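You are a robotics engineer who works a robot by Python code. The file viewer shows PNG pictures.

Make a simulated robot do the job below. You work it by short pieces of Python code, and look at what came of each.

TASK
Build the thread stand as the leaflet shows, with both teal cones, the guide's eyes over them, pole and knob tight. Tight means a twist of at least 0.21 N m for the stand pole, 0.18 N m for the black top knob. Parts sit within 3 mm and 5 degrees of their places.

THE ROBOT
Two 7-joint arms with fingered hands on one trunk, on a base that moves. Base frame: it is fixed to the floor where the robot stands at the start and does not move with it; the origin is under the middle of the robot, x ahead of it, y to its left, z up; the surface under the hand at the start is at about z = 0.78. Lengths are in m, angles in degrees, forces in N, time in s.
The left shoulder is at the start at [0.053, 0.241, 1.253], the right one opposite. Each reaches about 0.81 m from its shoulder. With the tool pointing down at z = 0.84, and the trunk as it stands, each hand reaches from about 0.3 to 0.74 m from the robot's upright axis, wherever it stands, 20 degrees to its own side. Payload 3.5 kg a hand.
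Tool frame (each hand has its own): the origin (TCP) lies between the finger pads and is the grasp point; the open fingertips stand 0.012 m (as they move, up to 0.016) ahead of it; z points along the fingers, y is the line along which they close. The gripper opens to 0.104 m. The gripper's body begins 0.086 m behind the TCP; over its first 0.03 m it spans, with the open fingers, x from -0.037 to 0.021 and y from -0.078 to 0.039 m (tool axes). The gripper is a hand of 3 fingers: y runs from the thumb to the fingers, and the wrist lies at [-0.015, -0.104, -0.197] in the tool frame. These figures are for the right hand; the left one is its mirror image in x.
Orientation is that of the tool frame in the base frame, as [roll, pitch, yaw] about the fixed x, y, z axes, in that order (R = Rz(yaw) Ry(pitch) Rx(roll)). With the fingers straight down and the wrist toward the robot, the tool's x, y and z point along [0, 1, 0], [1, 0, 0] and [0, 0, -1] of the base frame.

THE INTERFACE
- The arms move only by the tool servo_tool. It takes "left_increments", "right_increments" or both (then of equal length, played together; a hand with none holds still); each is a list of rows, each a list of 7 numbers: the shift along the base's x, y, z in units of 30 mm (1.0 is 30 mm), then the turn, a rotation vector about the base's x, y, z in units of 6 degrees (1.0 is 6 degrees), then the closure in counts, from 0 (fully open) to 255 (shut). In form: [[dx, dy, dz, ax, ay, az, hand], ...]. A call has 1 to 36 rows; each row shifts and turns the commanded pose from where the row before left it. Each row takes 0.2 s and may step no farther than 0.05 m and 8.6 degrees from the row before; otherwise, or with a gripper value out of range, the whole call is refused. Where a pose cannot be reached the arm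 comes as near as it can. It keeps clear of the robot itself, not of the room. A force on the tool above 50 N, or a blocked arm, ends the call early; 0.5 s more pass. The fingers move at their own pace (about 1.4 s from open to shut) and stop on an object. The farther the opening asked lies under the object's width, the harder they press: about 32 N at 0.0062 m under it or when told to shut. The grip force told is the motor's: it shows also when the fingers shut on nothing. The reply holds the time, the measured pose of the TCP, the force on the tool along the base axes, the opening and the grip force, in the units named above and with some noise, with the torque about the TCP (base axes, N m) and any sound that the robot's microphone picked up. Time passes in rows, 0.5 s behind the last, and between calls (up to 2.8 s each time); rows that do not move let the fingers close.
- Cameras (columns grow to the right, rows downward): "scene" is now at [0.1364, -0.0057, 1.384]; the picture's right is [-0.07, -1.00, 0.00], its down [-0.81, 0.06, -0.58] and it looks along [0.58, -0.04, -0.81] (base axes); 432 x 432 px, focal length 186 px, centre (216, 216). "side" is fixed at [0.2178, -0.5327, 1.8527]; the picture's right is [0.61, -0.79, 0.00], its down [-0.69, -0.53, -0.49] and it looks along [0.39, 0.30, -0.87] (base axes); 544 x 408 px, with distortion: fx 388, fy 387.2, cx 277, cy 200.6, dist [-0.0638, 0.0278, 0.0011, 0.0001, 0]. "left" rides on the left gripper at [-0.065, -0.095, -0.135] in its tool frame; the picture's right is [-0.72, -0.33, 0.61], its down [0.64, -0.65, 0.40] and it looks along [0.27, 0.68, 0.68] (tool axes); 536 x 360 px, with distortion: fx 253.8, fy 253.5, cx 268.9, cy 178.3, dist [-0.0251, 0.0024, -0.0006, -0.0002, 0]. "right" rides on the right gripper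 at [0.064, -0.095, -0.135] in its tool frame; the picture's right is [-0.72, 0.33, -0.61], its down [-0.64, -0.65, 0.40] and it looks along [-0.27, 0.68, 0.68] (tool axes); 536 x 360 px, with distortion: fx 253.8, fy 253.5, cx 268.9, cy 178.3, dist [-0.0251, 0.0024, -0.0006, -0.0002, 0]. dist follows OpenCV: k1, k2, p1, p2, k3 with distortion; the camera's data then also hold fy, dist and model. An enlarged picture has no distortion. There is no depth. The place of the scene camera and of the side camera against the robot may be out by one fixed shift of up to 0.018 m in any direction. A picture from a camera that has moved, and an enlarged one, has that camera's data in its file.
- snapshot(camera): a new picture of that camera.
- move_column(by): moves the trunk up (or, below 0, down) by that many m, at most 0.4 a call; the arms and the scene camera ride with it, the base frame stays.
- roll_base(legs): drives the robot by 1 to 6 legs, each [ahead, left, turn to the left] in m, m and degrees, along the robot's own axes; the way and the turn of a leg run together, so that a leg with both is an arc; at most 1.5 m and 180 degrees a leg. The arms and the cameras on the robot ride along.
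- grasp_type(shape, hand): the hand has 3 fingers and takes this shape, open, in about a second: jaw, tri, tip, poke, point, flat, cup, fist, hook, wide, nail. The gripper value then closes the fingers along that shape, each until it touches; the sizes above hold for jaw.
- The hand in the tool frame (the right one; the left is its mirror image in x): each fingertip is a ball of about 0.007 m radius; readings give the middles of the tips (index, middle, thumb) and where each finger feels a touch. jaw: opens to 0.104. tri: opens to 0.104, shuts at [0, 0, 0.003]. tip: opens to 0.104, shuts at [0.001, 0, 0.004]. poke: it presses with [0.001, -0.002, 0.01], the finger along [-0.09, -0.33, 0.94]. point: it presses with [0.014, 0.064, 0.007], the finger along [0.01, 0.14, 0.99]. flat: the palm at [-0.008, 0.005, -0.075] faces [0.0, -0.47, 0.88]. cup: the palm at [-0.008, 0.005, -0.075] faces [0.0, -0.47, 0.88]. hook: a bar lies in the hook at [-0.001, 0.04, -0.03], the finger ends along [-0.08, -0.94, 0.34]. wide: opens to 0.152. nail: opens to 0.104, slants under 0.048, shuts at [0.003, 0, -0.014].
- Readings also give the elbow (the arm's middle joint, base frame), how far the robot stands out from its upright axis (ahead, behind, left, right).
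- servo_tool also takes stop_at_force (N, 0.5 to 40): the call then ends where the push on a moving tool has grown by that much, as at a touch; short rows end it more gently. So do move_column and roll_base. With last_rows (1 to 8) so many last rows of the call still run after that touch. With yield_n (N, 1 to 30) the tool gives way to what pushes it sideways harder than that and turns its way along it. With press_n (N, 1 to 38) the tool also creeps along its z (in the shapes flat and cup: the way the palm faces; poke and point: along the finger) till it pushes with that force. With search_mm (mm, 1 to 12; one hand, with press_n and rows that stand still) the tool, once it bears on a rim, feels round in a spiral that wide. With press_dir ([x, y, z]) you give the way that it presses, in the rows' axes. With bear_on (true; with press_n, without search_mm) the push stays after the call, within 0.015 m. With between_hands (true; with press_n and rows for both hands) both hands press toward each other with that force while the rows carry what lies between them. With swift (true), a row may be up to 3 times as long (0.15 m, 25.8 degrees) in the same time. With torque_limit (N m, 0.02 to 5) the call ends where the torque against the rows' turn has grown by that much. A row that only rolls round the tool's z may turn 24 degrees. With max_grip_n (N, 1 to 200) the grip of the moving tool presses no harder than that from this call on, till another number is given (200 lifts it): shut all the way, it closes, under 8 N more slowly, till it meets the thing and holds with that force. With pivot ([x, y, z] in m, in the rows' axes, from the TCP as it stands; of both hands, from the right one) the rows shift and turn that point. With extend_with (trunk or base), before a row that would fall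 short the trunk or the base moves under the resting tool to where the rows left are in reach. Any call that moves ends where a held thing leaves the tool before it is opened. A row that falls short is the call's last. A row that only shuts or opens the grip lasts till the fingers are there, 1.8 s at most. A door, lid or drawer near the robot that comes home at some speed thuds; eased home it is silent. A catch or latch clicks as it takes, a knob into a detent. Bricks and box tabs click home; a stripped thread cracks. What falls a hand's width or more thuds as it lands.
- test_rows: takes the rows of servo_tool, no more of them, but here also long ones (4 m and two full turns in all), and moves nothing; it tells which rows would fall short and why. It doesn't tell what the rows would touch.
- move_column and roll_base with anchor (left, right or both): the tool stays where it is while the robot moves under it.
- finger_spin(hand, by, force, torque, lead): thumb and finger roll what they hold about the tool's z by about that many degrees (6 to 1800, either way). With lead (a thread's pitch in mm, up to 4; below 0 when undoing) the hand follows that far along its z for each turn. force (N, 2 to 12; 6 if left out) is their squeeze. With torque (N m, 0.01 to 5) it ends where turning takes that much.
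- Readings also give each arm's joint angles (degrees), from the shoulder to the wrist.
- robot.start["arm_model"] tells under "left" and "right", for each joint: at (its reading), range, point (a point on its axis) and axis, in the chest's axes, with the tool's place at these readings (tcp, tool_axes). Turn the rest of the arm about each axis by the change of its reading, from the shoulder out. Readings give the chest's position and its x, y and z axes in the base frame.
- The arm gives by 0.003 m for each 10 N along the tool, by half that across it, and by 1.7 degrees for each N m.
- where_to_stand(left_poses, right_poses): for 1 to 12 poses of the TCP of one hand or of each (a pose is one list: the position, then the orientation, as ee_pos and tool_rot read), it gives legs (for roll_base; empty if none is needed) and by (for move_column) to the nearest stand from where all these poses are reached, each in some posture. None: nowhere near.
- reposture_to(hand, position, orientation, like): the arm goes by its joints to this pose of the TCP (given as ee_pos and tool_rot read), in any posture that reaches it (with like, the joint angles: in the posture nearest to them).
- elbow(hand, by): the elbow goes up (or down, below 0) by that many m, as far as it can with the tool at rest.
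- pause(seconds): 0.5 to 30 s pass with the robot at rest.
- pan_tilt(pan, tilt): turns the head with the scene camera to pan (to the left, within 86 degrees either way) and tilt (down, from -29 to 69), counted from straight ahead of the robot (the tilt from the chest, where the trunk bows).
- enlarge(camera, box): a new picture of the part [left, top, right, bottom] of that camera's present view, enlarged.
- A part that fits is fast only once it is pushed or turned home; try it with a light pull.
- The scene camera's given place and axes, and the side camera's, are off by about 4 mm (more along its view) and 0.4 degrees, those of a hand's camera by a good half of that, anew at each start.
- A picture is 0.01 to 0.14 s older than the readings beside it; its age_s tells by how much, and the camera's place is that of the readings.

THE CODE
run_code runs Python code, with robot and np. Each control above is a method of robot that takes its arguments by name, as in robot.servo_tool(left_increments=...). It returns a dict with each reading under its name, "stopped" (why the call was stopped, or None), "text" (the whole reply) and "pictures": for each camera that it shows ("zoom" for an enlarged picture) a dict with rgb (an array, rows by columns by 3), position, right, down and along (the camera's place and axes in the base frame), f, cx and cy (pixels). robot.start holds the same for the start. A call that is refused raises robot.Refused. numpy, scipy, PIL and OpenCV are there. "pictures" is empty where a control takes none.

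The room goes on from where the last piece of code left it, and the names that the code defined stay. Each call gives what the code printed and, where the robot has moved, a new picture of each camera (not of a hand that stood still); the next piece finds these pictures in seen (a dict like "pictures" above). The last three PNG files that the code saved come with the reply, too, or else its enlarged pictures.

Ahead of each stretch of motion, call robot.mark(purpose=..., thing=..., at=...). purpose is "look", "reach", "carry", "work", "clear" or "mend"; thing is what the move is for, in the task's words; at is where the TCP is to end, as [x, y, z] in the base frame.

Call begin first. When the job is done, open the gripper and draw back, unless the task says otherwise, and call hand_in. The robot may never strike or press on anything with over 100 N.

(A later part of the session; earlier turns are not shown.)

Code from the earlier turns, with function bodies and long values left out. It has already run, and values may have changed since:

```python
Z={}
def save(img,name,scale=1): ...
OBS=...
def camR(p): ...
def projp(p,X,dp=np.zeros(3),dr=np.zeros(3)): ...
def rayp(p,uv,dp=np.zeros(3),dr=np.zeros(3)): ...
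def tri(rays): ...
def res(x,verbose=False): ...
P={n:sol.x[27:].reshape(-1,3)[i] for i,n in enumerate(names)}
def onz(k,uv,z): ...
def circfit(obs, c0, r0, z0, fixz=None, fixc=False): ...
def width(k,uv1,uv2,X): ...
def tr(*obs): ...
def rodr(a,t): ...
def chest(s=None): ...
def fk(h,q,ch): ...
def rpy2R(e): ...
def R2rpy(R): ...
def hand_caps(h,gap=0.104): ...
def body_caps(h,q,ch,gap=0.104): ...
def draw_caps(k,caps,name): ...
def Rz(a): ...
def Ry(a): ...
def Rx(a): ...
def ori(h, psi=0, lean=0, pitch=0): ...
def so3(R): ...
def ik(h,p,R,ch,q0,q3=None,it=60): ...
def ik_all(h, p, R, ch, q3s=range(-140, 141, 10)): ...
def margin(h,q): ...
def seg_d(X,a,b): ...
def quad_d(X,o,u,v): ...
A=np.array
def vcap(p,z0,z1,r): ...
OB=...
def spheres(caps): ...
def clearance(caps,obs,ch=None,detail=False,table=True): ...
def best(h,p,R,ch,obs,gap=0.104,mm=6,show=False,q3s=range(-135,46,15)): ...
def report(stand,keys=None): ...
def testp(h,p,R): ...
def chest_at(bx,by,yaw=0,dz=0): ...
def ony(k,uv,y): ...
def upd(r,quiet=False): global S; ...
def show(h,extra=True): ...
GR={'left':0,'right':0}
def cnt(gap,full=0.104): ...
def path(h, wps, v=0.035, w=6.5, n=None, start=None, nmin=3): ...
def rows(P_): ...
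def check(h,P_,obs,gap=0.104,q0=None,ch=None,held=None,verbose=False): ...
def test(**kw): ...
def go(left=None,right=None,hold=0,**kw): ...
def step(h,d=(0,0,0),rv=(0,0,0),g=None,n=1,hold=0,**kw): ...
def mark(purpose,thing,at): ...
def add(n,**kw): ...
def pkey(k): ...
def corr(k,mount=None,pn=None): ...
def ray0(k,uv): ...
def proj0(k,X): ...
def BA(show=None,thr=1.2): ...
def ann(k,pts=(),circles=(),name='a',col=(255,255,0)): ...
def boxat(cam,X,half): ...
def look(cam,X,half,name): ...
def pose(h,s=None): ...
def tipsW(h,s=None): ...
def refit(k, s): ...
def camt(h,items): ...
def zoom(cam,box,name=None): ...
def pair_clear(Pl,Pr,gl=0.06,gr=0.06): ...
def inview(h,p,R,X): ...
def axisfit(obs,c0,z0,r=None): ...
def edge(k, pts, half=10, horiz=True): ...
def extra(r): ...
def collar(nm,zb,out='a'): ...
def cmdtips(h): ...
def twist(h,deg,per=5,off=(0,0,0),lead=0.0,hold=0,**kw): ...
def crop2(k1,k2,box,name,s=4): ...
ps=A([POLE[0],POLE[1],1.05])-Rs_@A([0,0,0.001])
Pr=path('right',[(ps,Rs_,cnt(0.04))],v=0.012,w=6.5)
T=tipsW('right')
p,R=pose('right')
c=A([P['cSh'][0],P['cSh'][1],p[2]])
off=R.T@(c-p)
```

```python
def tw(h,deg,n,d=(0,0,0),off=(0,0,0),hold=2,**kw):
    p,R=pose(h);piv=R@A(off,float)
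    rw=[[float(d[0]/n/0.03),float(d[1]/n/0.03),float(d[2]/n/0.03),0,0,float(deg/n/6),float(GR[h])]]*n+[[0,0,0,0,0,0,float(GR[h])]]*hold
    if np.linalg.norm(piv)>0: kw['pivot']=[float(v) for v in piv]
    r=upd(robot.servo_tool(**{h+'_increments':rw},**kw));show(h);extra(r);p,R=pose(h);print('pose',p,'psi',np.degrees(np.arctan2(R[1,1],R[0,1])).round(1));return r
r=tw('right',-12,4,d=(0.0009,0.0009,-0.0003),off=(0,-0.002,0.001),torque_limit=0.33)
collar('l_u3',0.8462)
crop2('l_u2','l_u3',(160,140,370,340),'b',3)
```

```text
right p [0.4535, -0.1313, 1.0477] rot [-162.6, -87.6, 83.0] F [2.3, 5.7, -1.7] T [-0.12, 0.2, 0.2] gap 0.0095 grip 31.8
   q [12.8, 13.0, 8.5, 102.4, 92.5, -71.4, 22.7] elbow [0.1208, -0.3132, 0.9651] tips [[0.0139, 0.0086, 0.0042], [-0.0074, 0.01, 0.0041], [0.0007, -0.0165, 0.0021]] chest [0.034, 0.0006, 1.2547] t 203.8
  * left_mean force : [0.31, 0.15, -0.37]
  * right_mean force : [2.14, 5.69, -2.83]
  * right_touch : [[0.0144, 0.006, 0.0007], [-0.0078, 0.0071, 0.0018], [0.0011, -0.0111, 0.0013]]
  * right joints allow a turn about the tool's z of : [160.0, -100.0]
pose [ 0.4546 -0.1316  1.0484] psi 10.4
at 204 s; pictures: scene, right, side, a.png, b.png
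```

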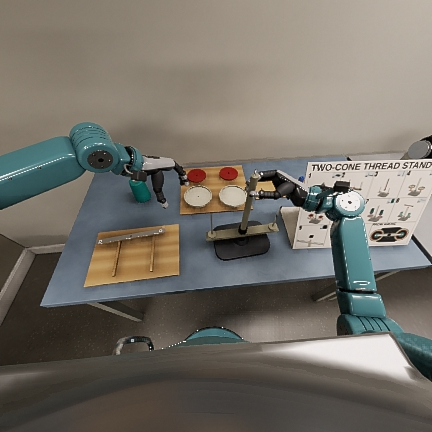

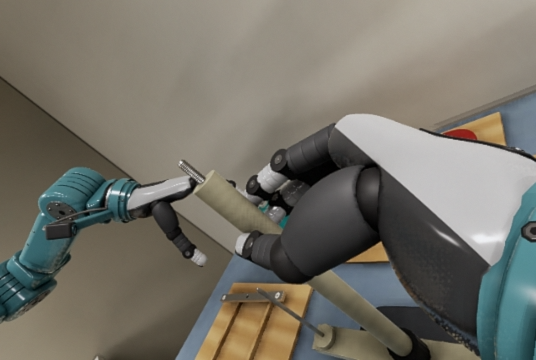

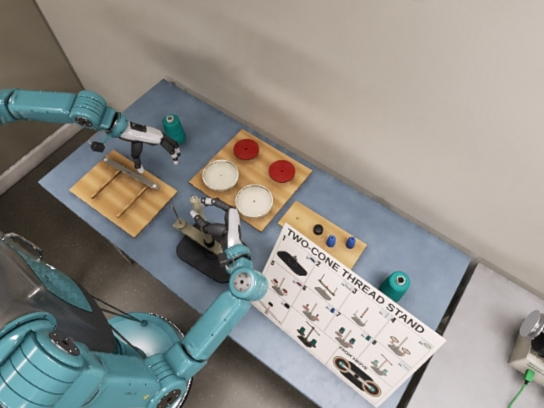

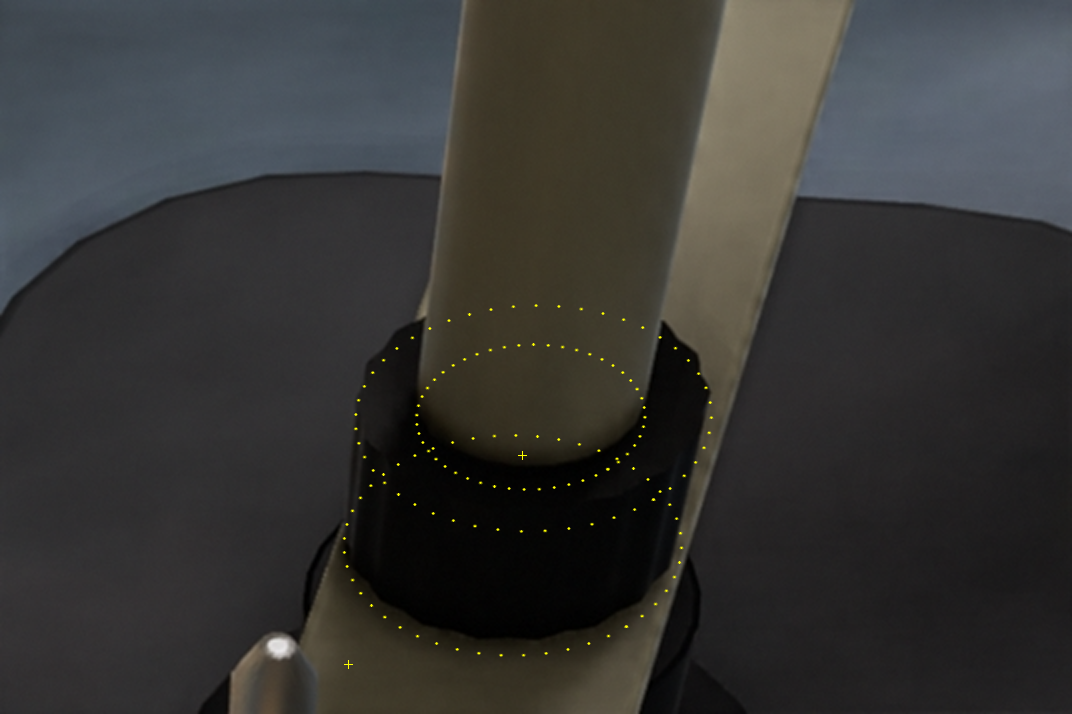

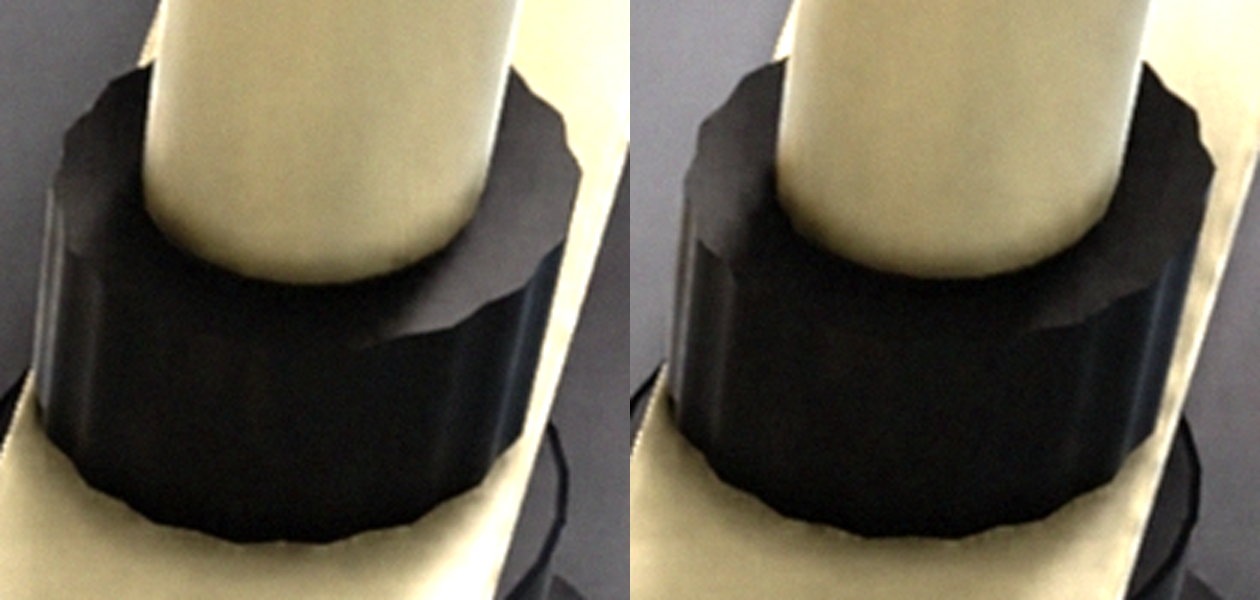

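```python
r=tw('right',-9,3,d=(0.0004,0.0014,-0.0006),off=(0,-0.002,0.0),torque_limit=0.2)
collar('l_u4',0.8462)
crop2('l_u3','l_u4',(160,140,370,340),'b',3)
```

```text
right p [0.4536, -0.1293, 1.0491] rot [-171.6, -88.1, 83.0] F [0.1, 4.6, 3.0] T [0.02, -0.04, 0.14] gap 0.0097 grip 32.3
   q [6.4, 13.3, 7.1, 110.3, 88.1, -59.9, 26.5] elbow [0.0868, -0.3186, 0.9606] tips [[0.0092, 0.0081, 0.004], [-0.01, 0.0093, 0.004], [-0.0001, -0.0153, 0.0016]] chest [0.0338, -0.0004, 1.2536] t 204.9
  * left_mean force : [0.35, -0.16, 0.13]
  * right_mean force : [-0.48, 5.45, 1.99]
  * right_touch : [[0.0091, 0.0057, 0.0011], [-0.0103, 0.0055, 0.0012], [0.0002, -0.011, -0.0006]]
  * right joints allow a turn about the tool's z of : [190.0, -130.0]
pose [ 0.4551 -0.1303  1.0489] psi 1.3
at 205 s; pictures: scene, right, side, a.png, b.png
```

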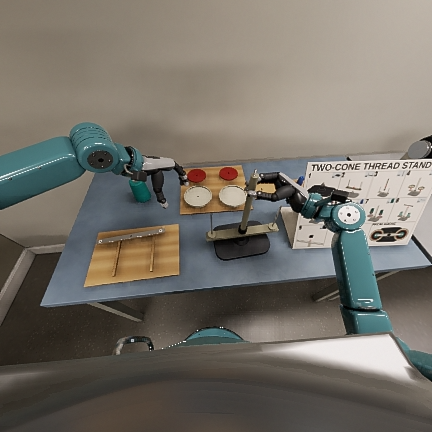

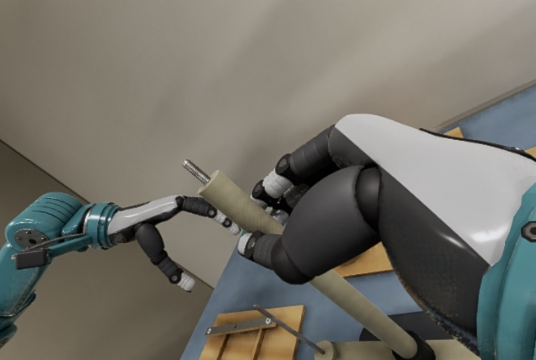

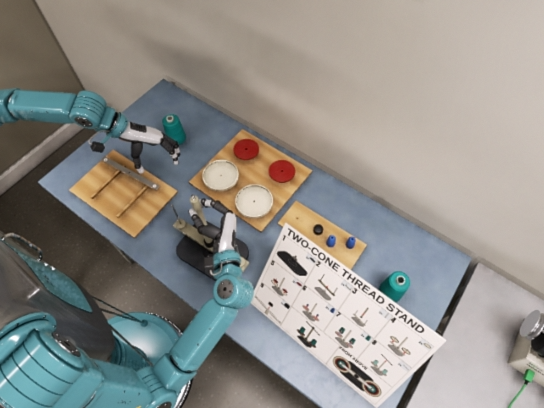

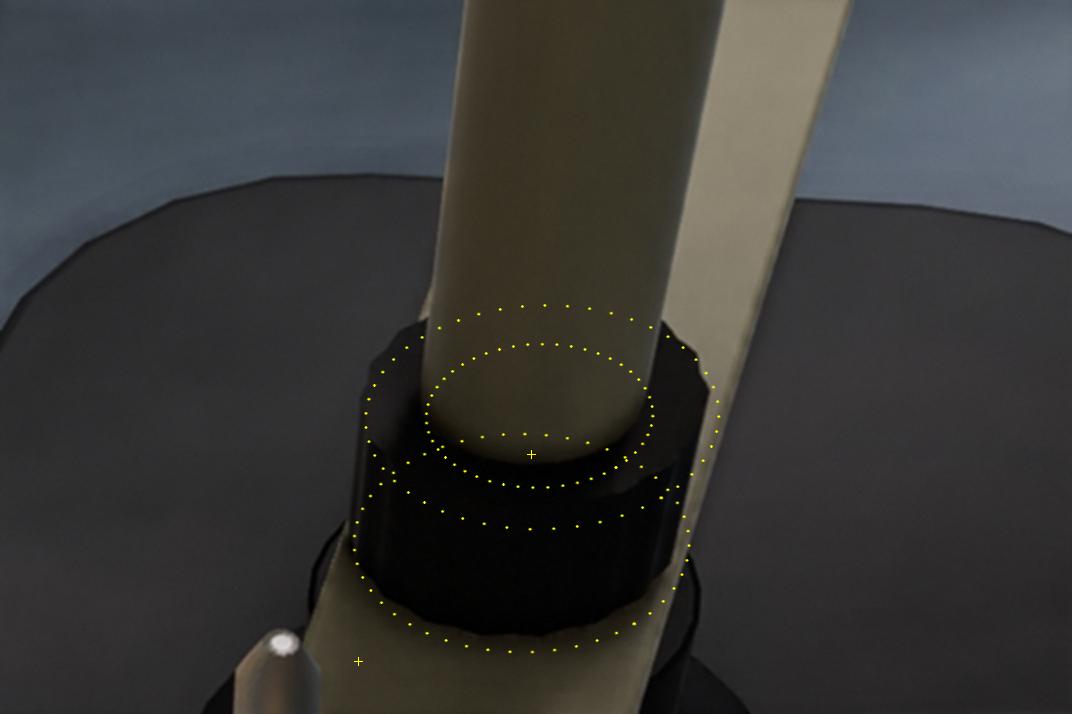

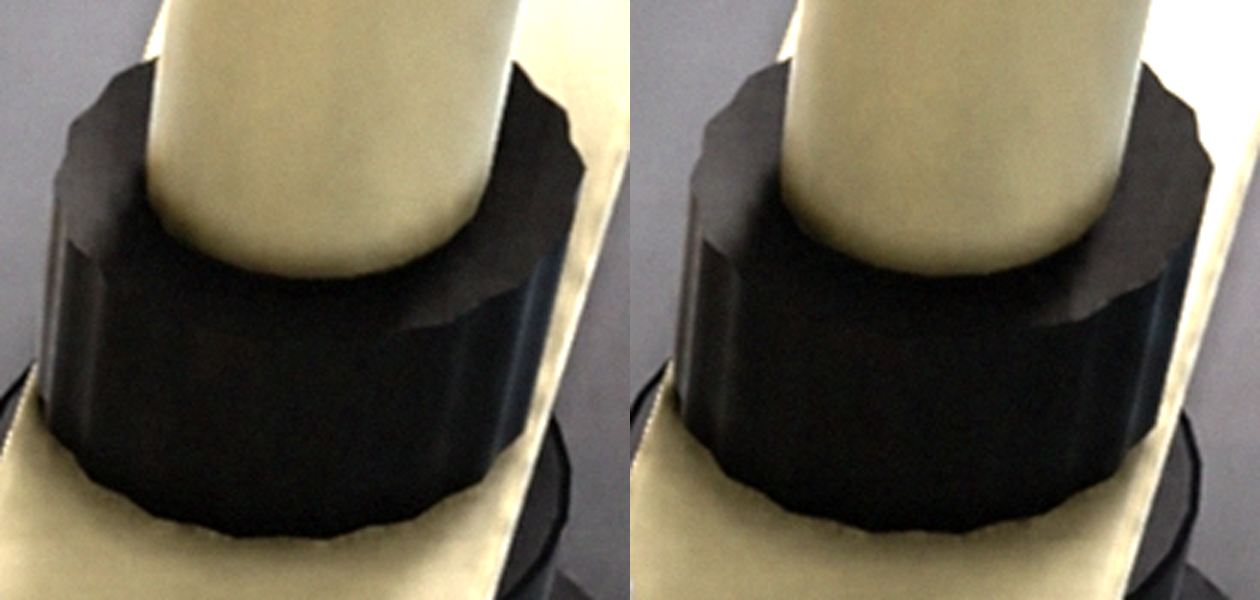

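```python
r=step('right',g=cnt(0.032))
POLE=A([0.4525,-0.1329]);Rs_=ori('right',24,89);ps=A([POLE[0],POLE[1],1.05])-Rs_@A([0,-0.0022,0.0038])
Pr=path('right',[(ps,Rs_,cnt(0.03))],v=0.012,w=7)
r=go(right=Pr,hold=1)
T=tipsW('right')
look('right',A([0.4515,-0.133,1.07]),0.045,'r_u5');ann('r_u5',[P['cSh'],P['cTop']],[(t,0.007) for t in T],'a')
look('scene',A([0.4515,-0.133,1.06]),0.04,'h_u5');ann('h_u5',[P['cSh'],P['cTop']],[(t,0.007) for t in T],'b')
look('side',A([0.4515,-0.133,1.06]),0.04,'s_u5');ann('s_u5',[P['cSh'],P['cTop']],[(t,0.007) for t in T],'c')
p,R=pose('right');c=A([P['cSh'][0],P['cSh'][1],p[2]]);off=R.T@(c-p);print('pole in tool',off)
```

```text
right p [0.4533, -0.129, 1.0491] rot [-171.6, -88.1, 83.0] F [-0.2, 0.0, 0.4] T [-0.02, -0.02, -0.03] gap 0.0325 grip 0.1
   q [6.3, 13.3, 7.0, 110.5, 87.9, -59.8, 26.6] elbow [0.0875, -0.3105, 0.9566] tips [[0.0089, 0.0232, 0.0044], [-0.0094, 0.0232, 0.0033], [-0.0004, -0.0249, 0.0028]] chest [0.034, 0.0001, 1.2549] t 207.1
  * left_mean force : [-0.08, 0.22, 0.05]
  * right_mean force : [0.52, 1.94, 0.21]
  * right joints allow a turn about the tool's z of : [180.0, -160.0]
right p [0.4551, -0.1385, 1.0495] rot [-178.4, -89.0, 112.2] F [-0.1, -0.9, -0.1] T [0.01, 0.0, 0.01] gap 0.03 grip 0.1
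   q [22.6, 18.5, 2.3, 87.5, 104.1, -80.5, 15.4] elbow [0.1638, -0.3352, 0.9912] tips [[0.0094, 0.0221, 0.0045], [-0.0096, 0.0221, 0.0046], [0.0006, -0.0228, 0.0028]] chest [0.0339, 0.0002, 1.2549] t 208.5
  * right joints allow a turn about the tool's z of : [130.0, -70.0]
pole in tool [ 0.0001 -0.0013  0.0062]
at 209 s; pictures: scene, right, side, a.png, b.png, c.png
```

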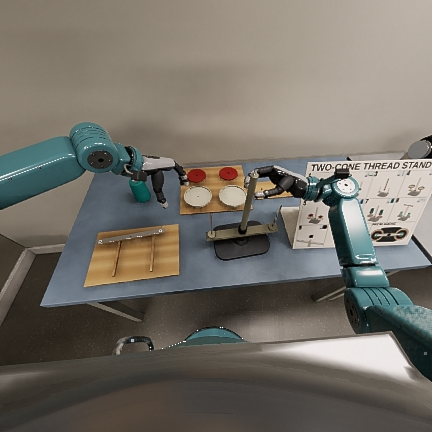

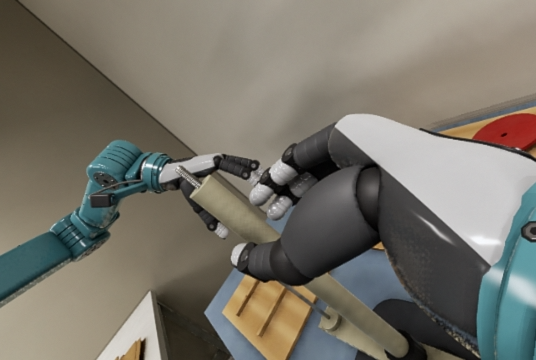

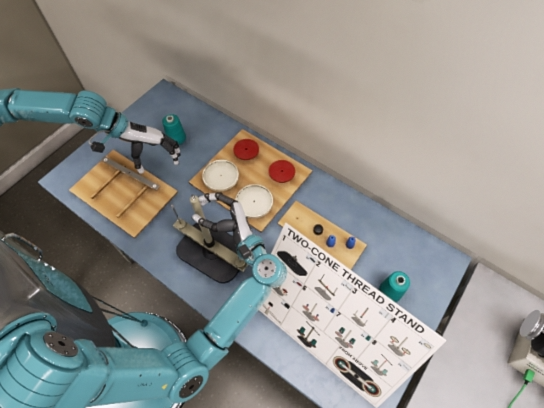

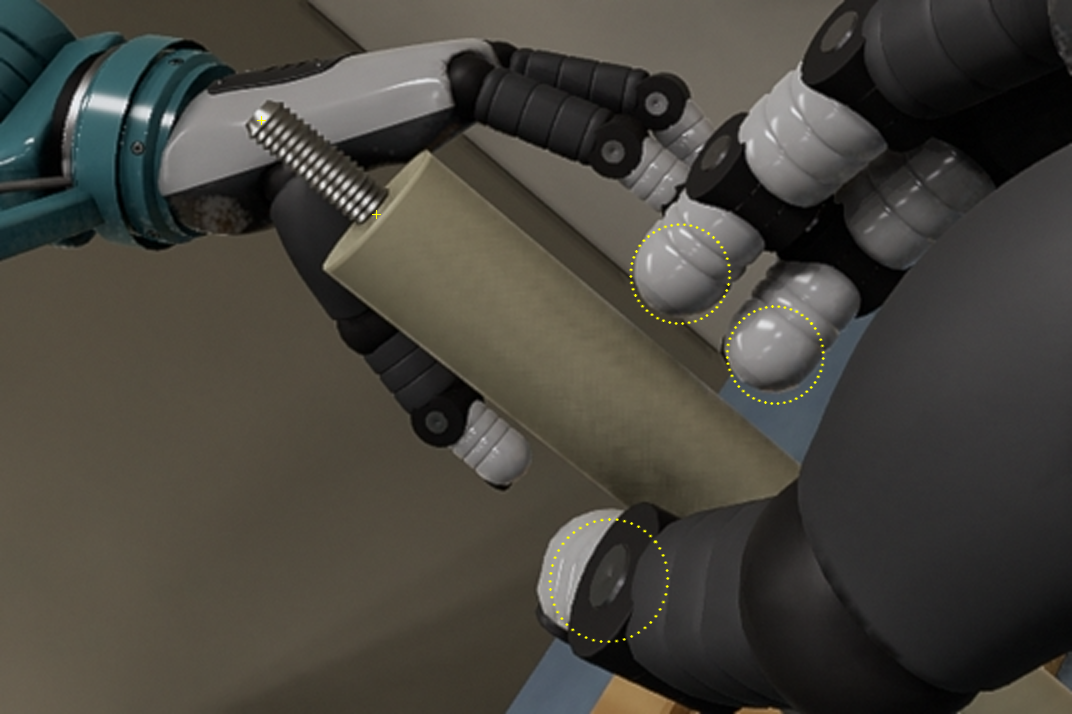

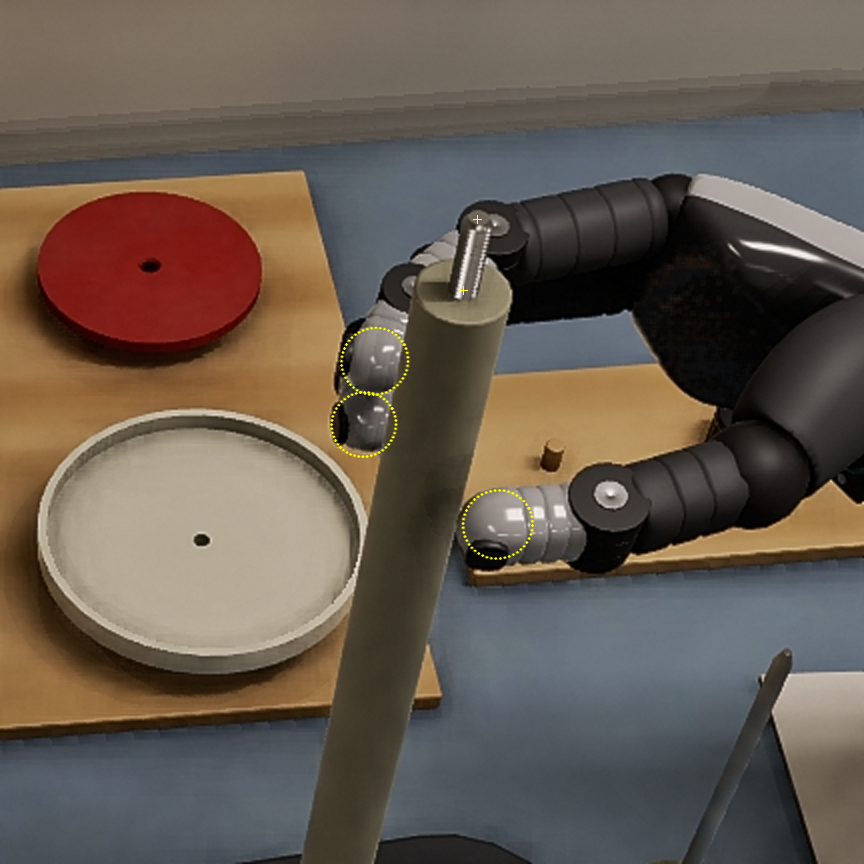

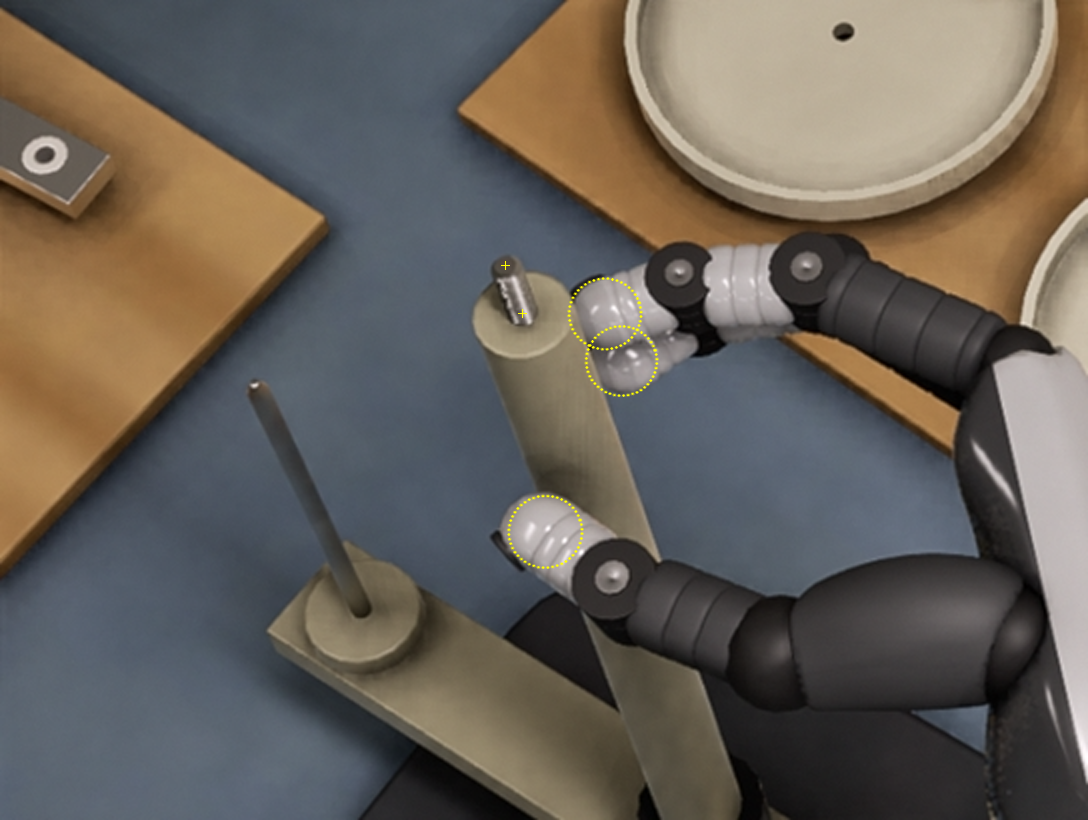

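```python
r=step('right',d=R@A([0,0.0006,0.003]),g=cnt(0.026),n=1)
r=step('right',g=255,max_grip_n=200,hold=1)
p,R=pose('right');c=A([P['cSh'][0],P['cSh'][1],p[2]]);off=R.T@(c-p);print('pole in tool',off)
collar('l_u6',0.8462)
```

```text
right p [0.4537, -0.1374, 1.0487] rot [-178.6, -88.9, 112.4] F [-6.7, -3.3, 0.2] T [-0.01, 0.0, 0.03] gap 0.025 grip 0.1
   q [22.4, 18.4, 2.2, 88.0, 103.9, -80.3, 15.6] elbow [0.1652, -0.3337, 0.9875] tips [[0.0078, 0.0162, 0.0033], [-0.0101, 0.0173, 0.0021], [0.002, -0.0151, 0.0019]] chest [0.0335, -0.0003, 1.2549] t 209.2
  * right_touch : [None, None, [0.0012, -0.0106, 0.0034]]
  * right joints allow a turn about the tool's z of : [130.0, -70.0]
right p [0.454, -0.1376, 1.049] rot [-178.6, -88.9, 112.4] F [-2.5, -2.3, 0.1] T [0.01, -0.03, 0.05] gap 0.0172 grip 32.2
   q [22.4, 18.4, 2.2, 87.9, 104.0, -80.3, 15.6] elbow [0.165, -0.3361, 0.9855] tips [[0.0066, 0.0139, 0.003], [-0.0088, 0.0139, 0.0025], [0.0005, -0.0133, 0.0023]] chest [0.0336, -0.0002, 1.2549] t 210.2
  * left_mean force : [0.11, 0.07, 0.33]
  * right_mean force : [-2.85, -2.44, -0.06]
  * right_touch : [[0.0077, 0.0101, 0.0032], [-0.0093, 0.0101, 0.0033], [0.0, -0.0081, 0.003]]
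  * right joints allow a turn about the tool's z of : [130.0, -70.0]
pole in tool [ 0.0001 -0.0007  0.0046]
at 210 s; pictures: scene, right, side, a.png
```

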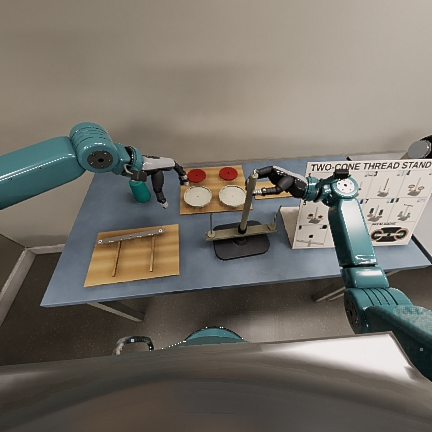

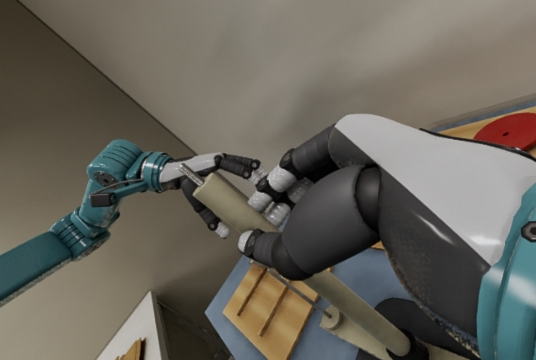

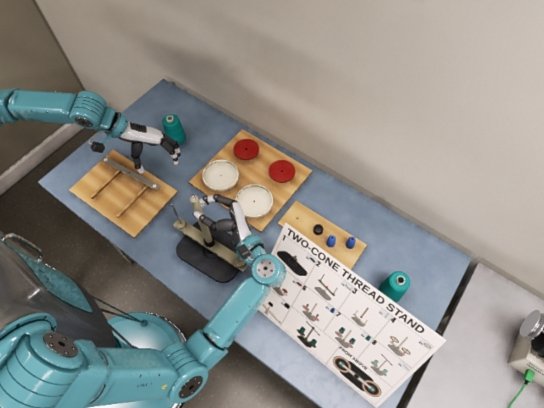

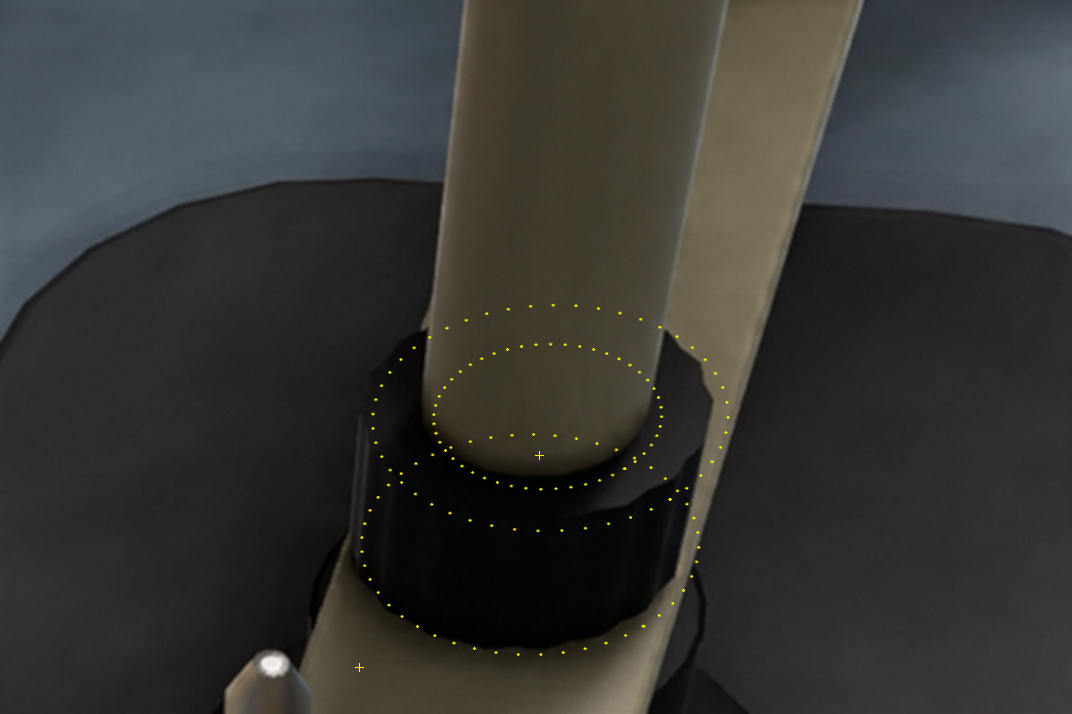

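```python
r=tw('right',-20,6,d=R@A([0,-0.0006,0.0005]),off=(0,0.0005,0.003),hold=0,torque_limit=0.28)
collar('l_u7',0.8462)
crop2('l_u6','l_u7',(160,140,370,340),'b',3)
```

```text
right p [0.4545, -0.1388, 1.0492] rot [176.0, -88.9, 98.1] F [-3.2, -4.3, -0.1] T [-0.03, -0.02, 0.12] gap 0.0158 grip 29.0
   q [8.0, 15.1, 7.5, 107.0, 93.0, -62.4, 23.7] elbow [0.0947, -0.3219, 0.9652] tips [[0.008, 0.0131, 0.0027], [-0.0084, 0.0131, 0.0022], [0.0011, -0.0121, 0.001]] chest [0.0336, -0.0004, 1.2549] t 211.8
  * right_touch : [[0.0086, 0.0088, 0.0045], [-0.0088, 0.009, 0.0037], [-0.0006, -0.0082, 0.0042]]
  * right joints allow a turn about the tool's z of : [180.0, -110.0]
pose [ 0.4547 -0.139   1.0501] psi 4.1
at 212 s; pictures: scene, right, side, a.png, b.png
```

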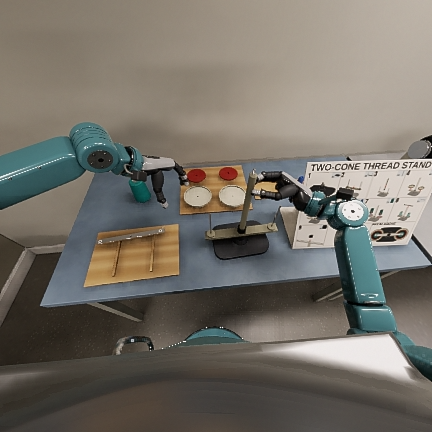

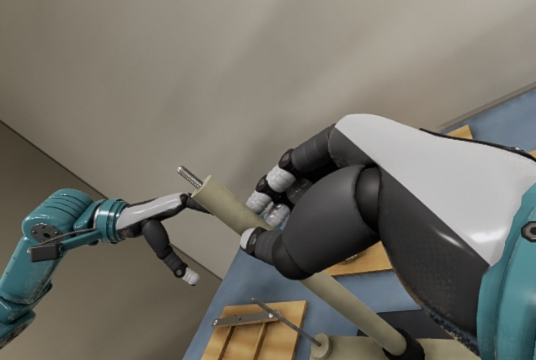

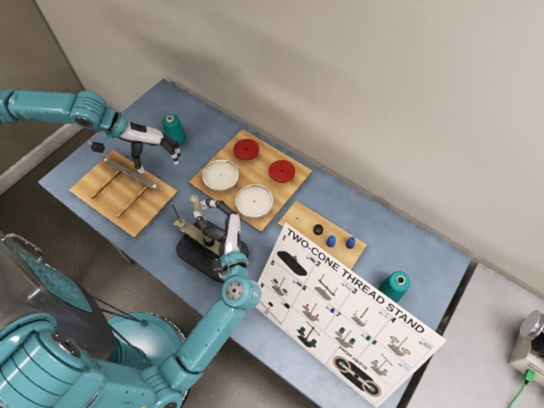

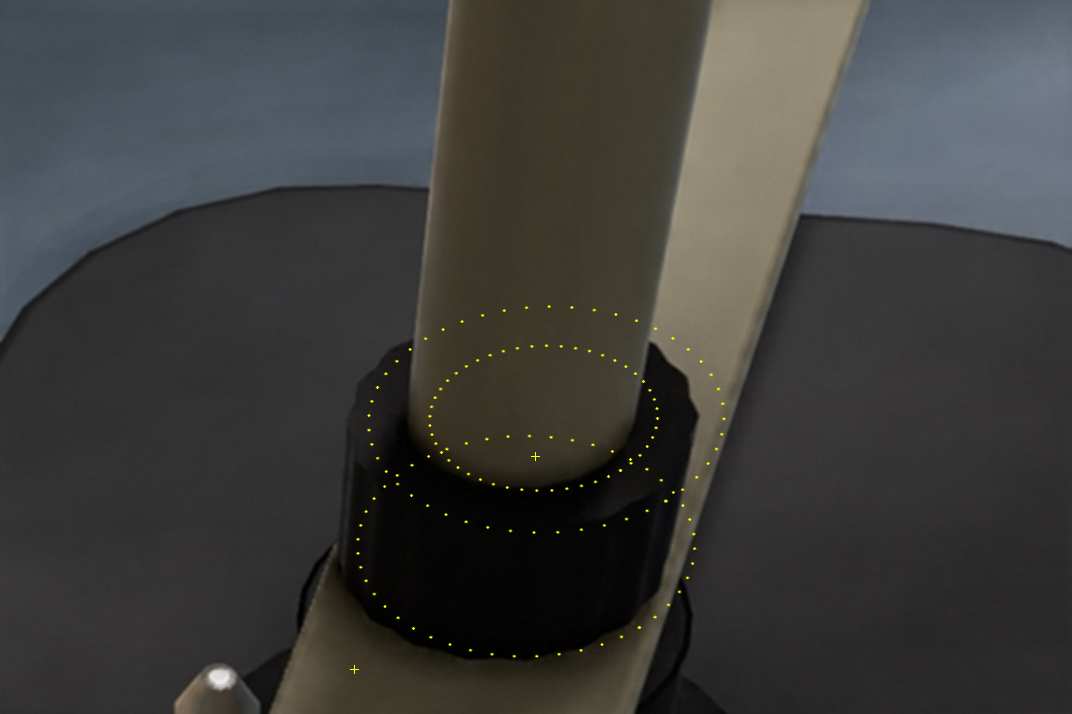

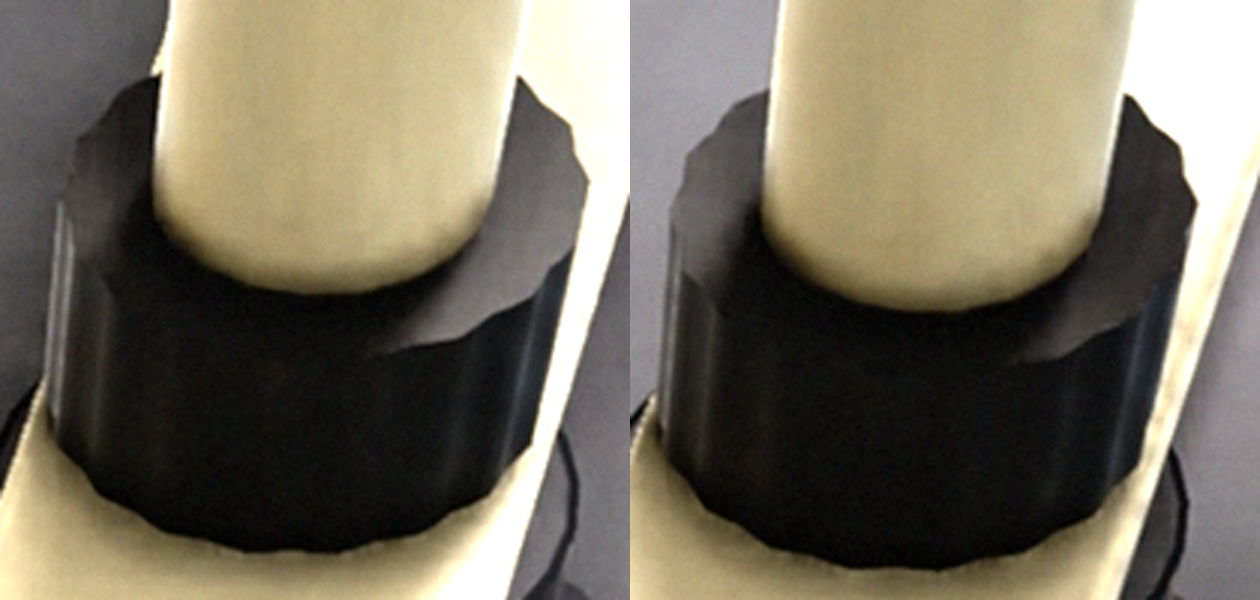

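```python
mark('mend','stand pole, change to a palm grip',list(pose('right')[0]))
r=step('right',g=cnt(0.06))
r=upd(robot.grasp_type(shape='hook',hand='right'));GR['right']=0;show('right')
T=tipsW('right')
look('side',A([0.455,-0.15,1.03]),0.075,'s_v1');ann('s_v1',[],[(t,0.007) for t in T],'a')
look('scene',A([0.455,-0.17,1.05]),0.06,'h_v1');ann('h_v1',[],[(t,0.007) for t in T],'b')
look('scene',P['stud']+[0,0,0.05],0.14,'h_v2');save(Z['h_v2'],'c',2)
```

```text
right p [0.4548, -0.139, 1.0502] rot [169.7, -89.0, 104.3] F [0.5, 0.0, 0.9] T [0.01, 0.0, 0.02] gap 0.0584 grip 0.1
   q [7.9, 15.0, 7.5, 107.0, 93.0, -62.3, 23.6] elbow [0.0936, -0.3228, 0.9633] tips [[0.0089, 0.0375, 0.0044], [-0.0082, 0.0364, 0.0035], [0.0007, -0.0383, 0.0028]] chest [0.034, 0.0001, 1.2549] t 213.9
  * left_mean force : [0.18, -0.11, -0.1]
  * right_mean force : [0.07, -0.56, -0.22]
  * right joints allow a turn about the tool's z of : [180.0, -110.0]
right p [0.4548, -0.1391, 1.0502] rot [169.7, -89.0, 104.3] F [-0.5, 0.5, -0.1] T [-0.01, -0.04, 0.0] gap 0.04 grip 0.0
   q [7.9, 15.0, 7.5, 107.0, 93.0, -62.3, 23.6] elbow [0.0936, -0.3228, 0.9633] tips [[0.0079, 0.0352, -0.0144], [-0.011, 0.0416, -0.0083], [0.0485, 0.0484, -0.0431]] chest [0.034, 0.0001, 1.2549] t 215.5
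at 216 s; pictures: scene, right, side, a.png, b.png, c.png
```

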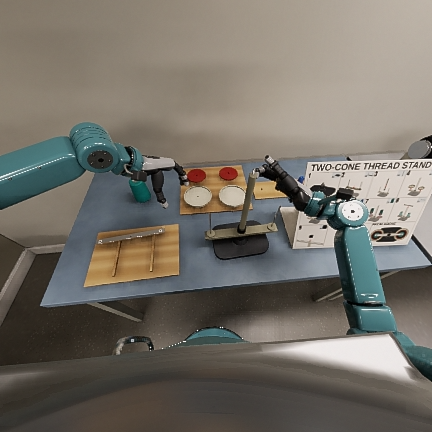

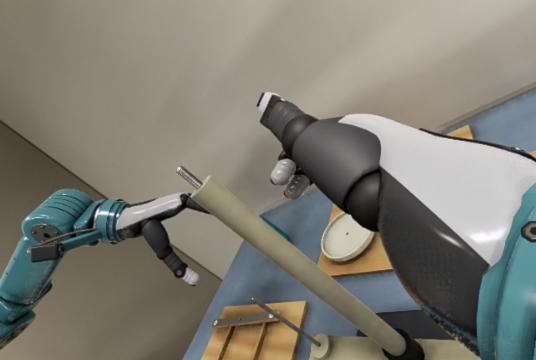

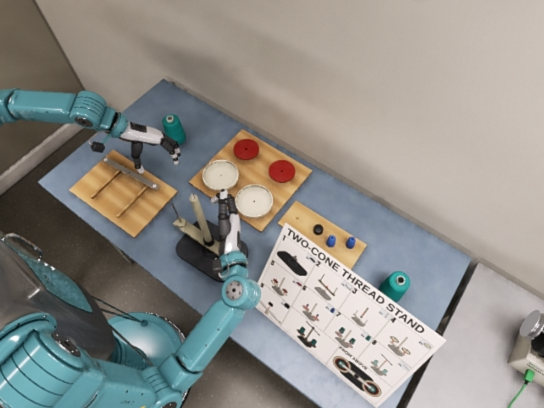

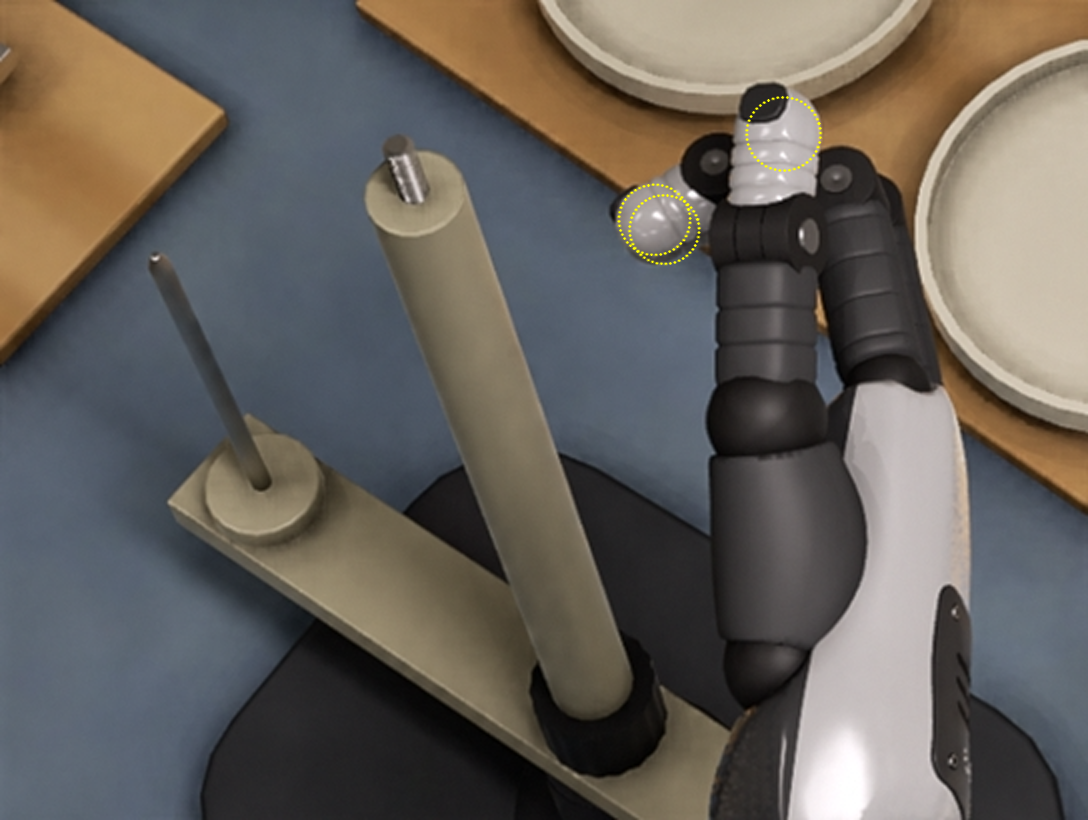

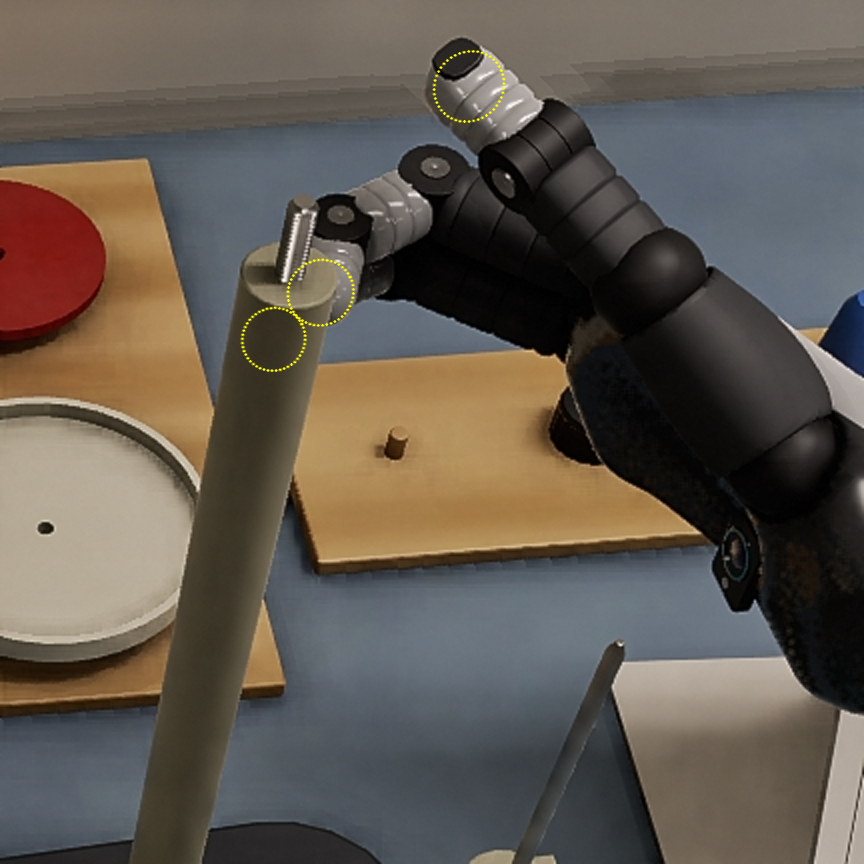

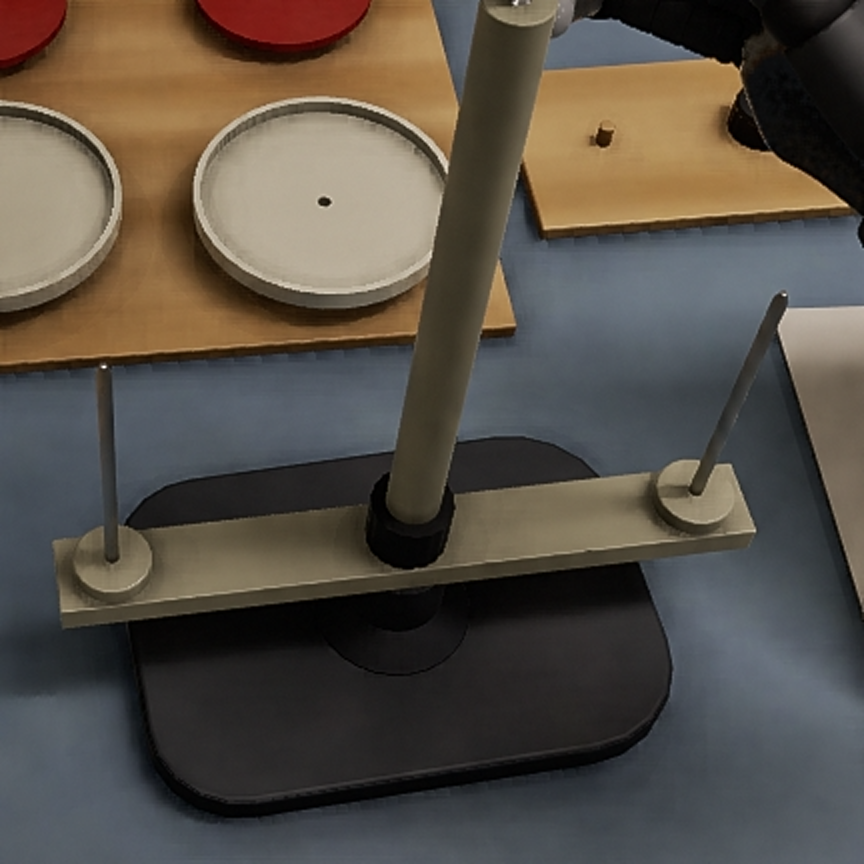

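```python
p,R=pose('right')
for nm,a,b in [('thIP',(762,235),(538,155)),('thMCP',(767,417),(656,280)),('thCMC',(763,670),(790,465)),('iPIP',(835,177),(435,167)),('iDIP',(713,163),(340,214))]:
    print(nm,R.T@(tri([ray0('s_v1',a),ray0('h_v1',b)])-p))
for uv in [(572,350),(585,420),(620,465),(690,505),(718,560)]:
    print(uv,[(R.T@(onz('h_v1',uv,p[2]+dx)-p)).round(4) for dx in (0.0,-0.02)])
add('trayR',h_v2=(324.5,201.5),h_v1=(46,528));add('b1NR',h_v2=(514,328));add('b2FR',s_v1=(224,110));add('b1NL',s_v1=(357,5))
add('dSpLt',h_v2=(104.5,367),s_v1=(156,257));add('dSpLb',h_v2=(112,558),s_v1=(262,483));add('dSh',h_v1=(289,276),s_v1=(415,193));add('dTop',h_v1=(304,205),s_v1=(398,144))
for k in ['cSh','cTop','bSh','bENR','bEFR']: OBS.pop(k,None)
BA(['dSpLt','dSpLb','dSh','dTop'])
print('spR',onz('h_v2',(783,295),P['dSpLt'][2]),onz('h_v2',(695,490),P['dSpLb'][2]))
```

```text
thIP [ 0.0454  0.0292 -0.0521]
thMCP [ 0.0325  0.0031 -0.0711]
thCMC [ 0.0103 -0.0318 -0.0933]
iPIP [ 0.0202  0.0576 -0.0443]
iDIP [ 0.0179  0.0482 -0.0208]
(572, 350) [array([-0.0012,  0.0181, -0.0677]), array([-0.0215,  0.0375, -0.0796])]
(585, 420) [array([-0.0011, -0.0027, -0.0633]), array([-0.0214,  0.0154, -0.075 ])]
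(620, 465) [array([-0.0011, -0.0164, -0.0662]), array([-0.0214,  0.001 , -0.078 ])]
(690, 505) [array([-0.0013, -0.0293, -0.0766]), array([-0.0215, -0.0127, -0.0891])]
(718, 560) [array([-0.0013, -0.0446, -0.0768]), array([-0.0215, -0.0288, -0.0892])]
  res b3NL l_p2 [-0.7  1.5]
  res b1NR l_k2 [-1.5 -1.5]
  res b1NR s_s1 [-1.7 -0.2]
  res knob r_pole [1.3 0.4]
  res knob r_p3 [-1.6 -0.2]
  res armNR h_arm [ 1.4 -0.1]
side [ 8.7  4.1 -5.4] [0.02 0.44 0.06]
scene [14.3 -1.5 -8.4] [0.15 0.21 0.28]
right [0.5 0.7 1.2] [-0.06 -0.02  0.13]
left [-3.4 -2.1  0. ] [-0.15 -0.19  0.16]
dSpLt [ 0.448  -0.0256  0.9669]
dSpLb [ 0.4481 -0.0254  0.8551]
dSh [ 0.4544 -0.1303  1.0969]
dTop [ 0.4545 -0.1301  1.1144]
spR [ 0.4599 -0.2343  0.9669] [ 0.4608 -0.2347  0.8551]
at 216 s; pictures: none, as the robot has not moved
```

```python
POLE=A([0.4544,-0.1302]);BYAW=3.4;UL=A([-np.sin(np.radians(BYAW)),np.cos(np.radians(BYAW))])
SPL=POLE+0.1047*UL;SPR=POLE-0.1047*UL
OB['pole']=vcap(POLE,0.84,1.09,0.0095);OB['pstud']=vcap(POLE,1.09,1.113,0.003);OB['spL']=vcap(SPL,0.84,0.964,0.003);OB['spR']=vcap(SPR,0.84,0.964,0.003)
b=POLE+0.054*UL
Pl=path('left',[([0.47,0.0,1.01],ori('left',-10,5),cnt(0.06)),([b[0],b[1]+0.003,0.98],ori('left',BYAW),cnt(0.052)),([b[0],b[1],0.90],None,cnt(0.048)),([b[0],b[1],0.844],None,cnt(0.044))],n=16)
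Rh=ori('right',22,89)
def at_tool(Rr,y,z,zz): return A([POLE[0],POLE[1],zz])-Rr@A([0,y,z])
Pr=path('right',[(at_tool(ori('right',12,89),-0.002,-0.02,1.075),ori('right',12,89),0),(at_tool(Rh,0.004,-0.045,1.083),Rh,0),(at_tool(Rh,0.012,-0.052,1.083),Rh,0)],n=16)
check('left',Pl,['pole','pstud','spL','spR'],0.05);check('right',Pr,['spR'],0.05);pair_clear(Pl,Pr);test(left=Pl,right=Pr)
```

```text
rows 16 min clearance ((0.015, 'spL', 'backM'), 13, True) ik fails [] end q [ 66.  -2. -98.  82.  24. -83.  98.] elbow [0.315 0.204 1.103]
rows 16 min clearance ((0.053, 'spR', 'backM'), 0, True) ik fails [] end q [ 16.  16.  -1. 105.  98. -72.  27.] elbow [ 0.139 -0.324  0.974]
between arms (-0.008, 'backI', 'mid2') at row 8
every row is in reach
at 216 s; pictures: scene, side
```

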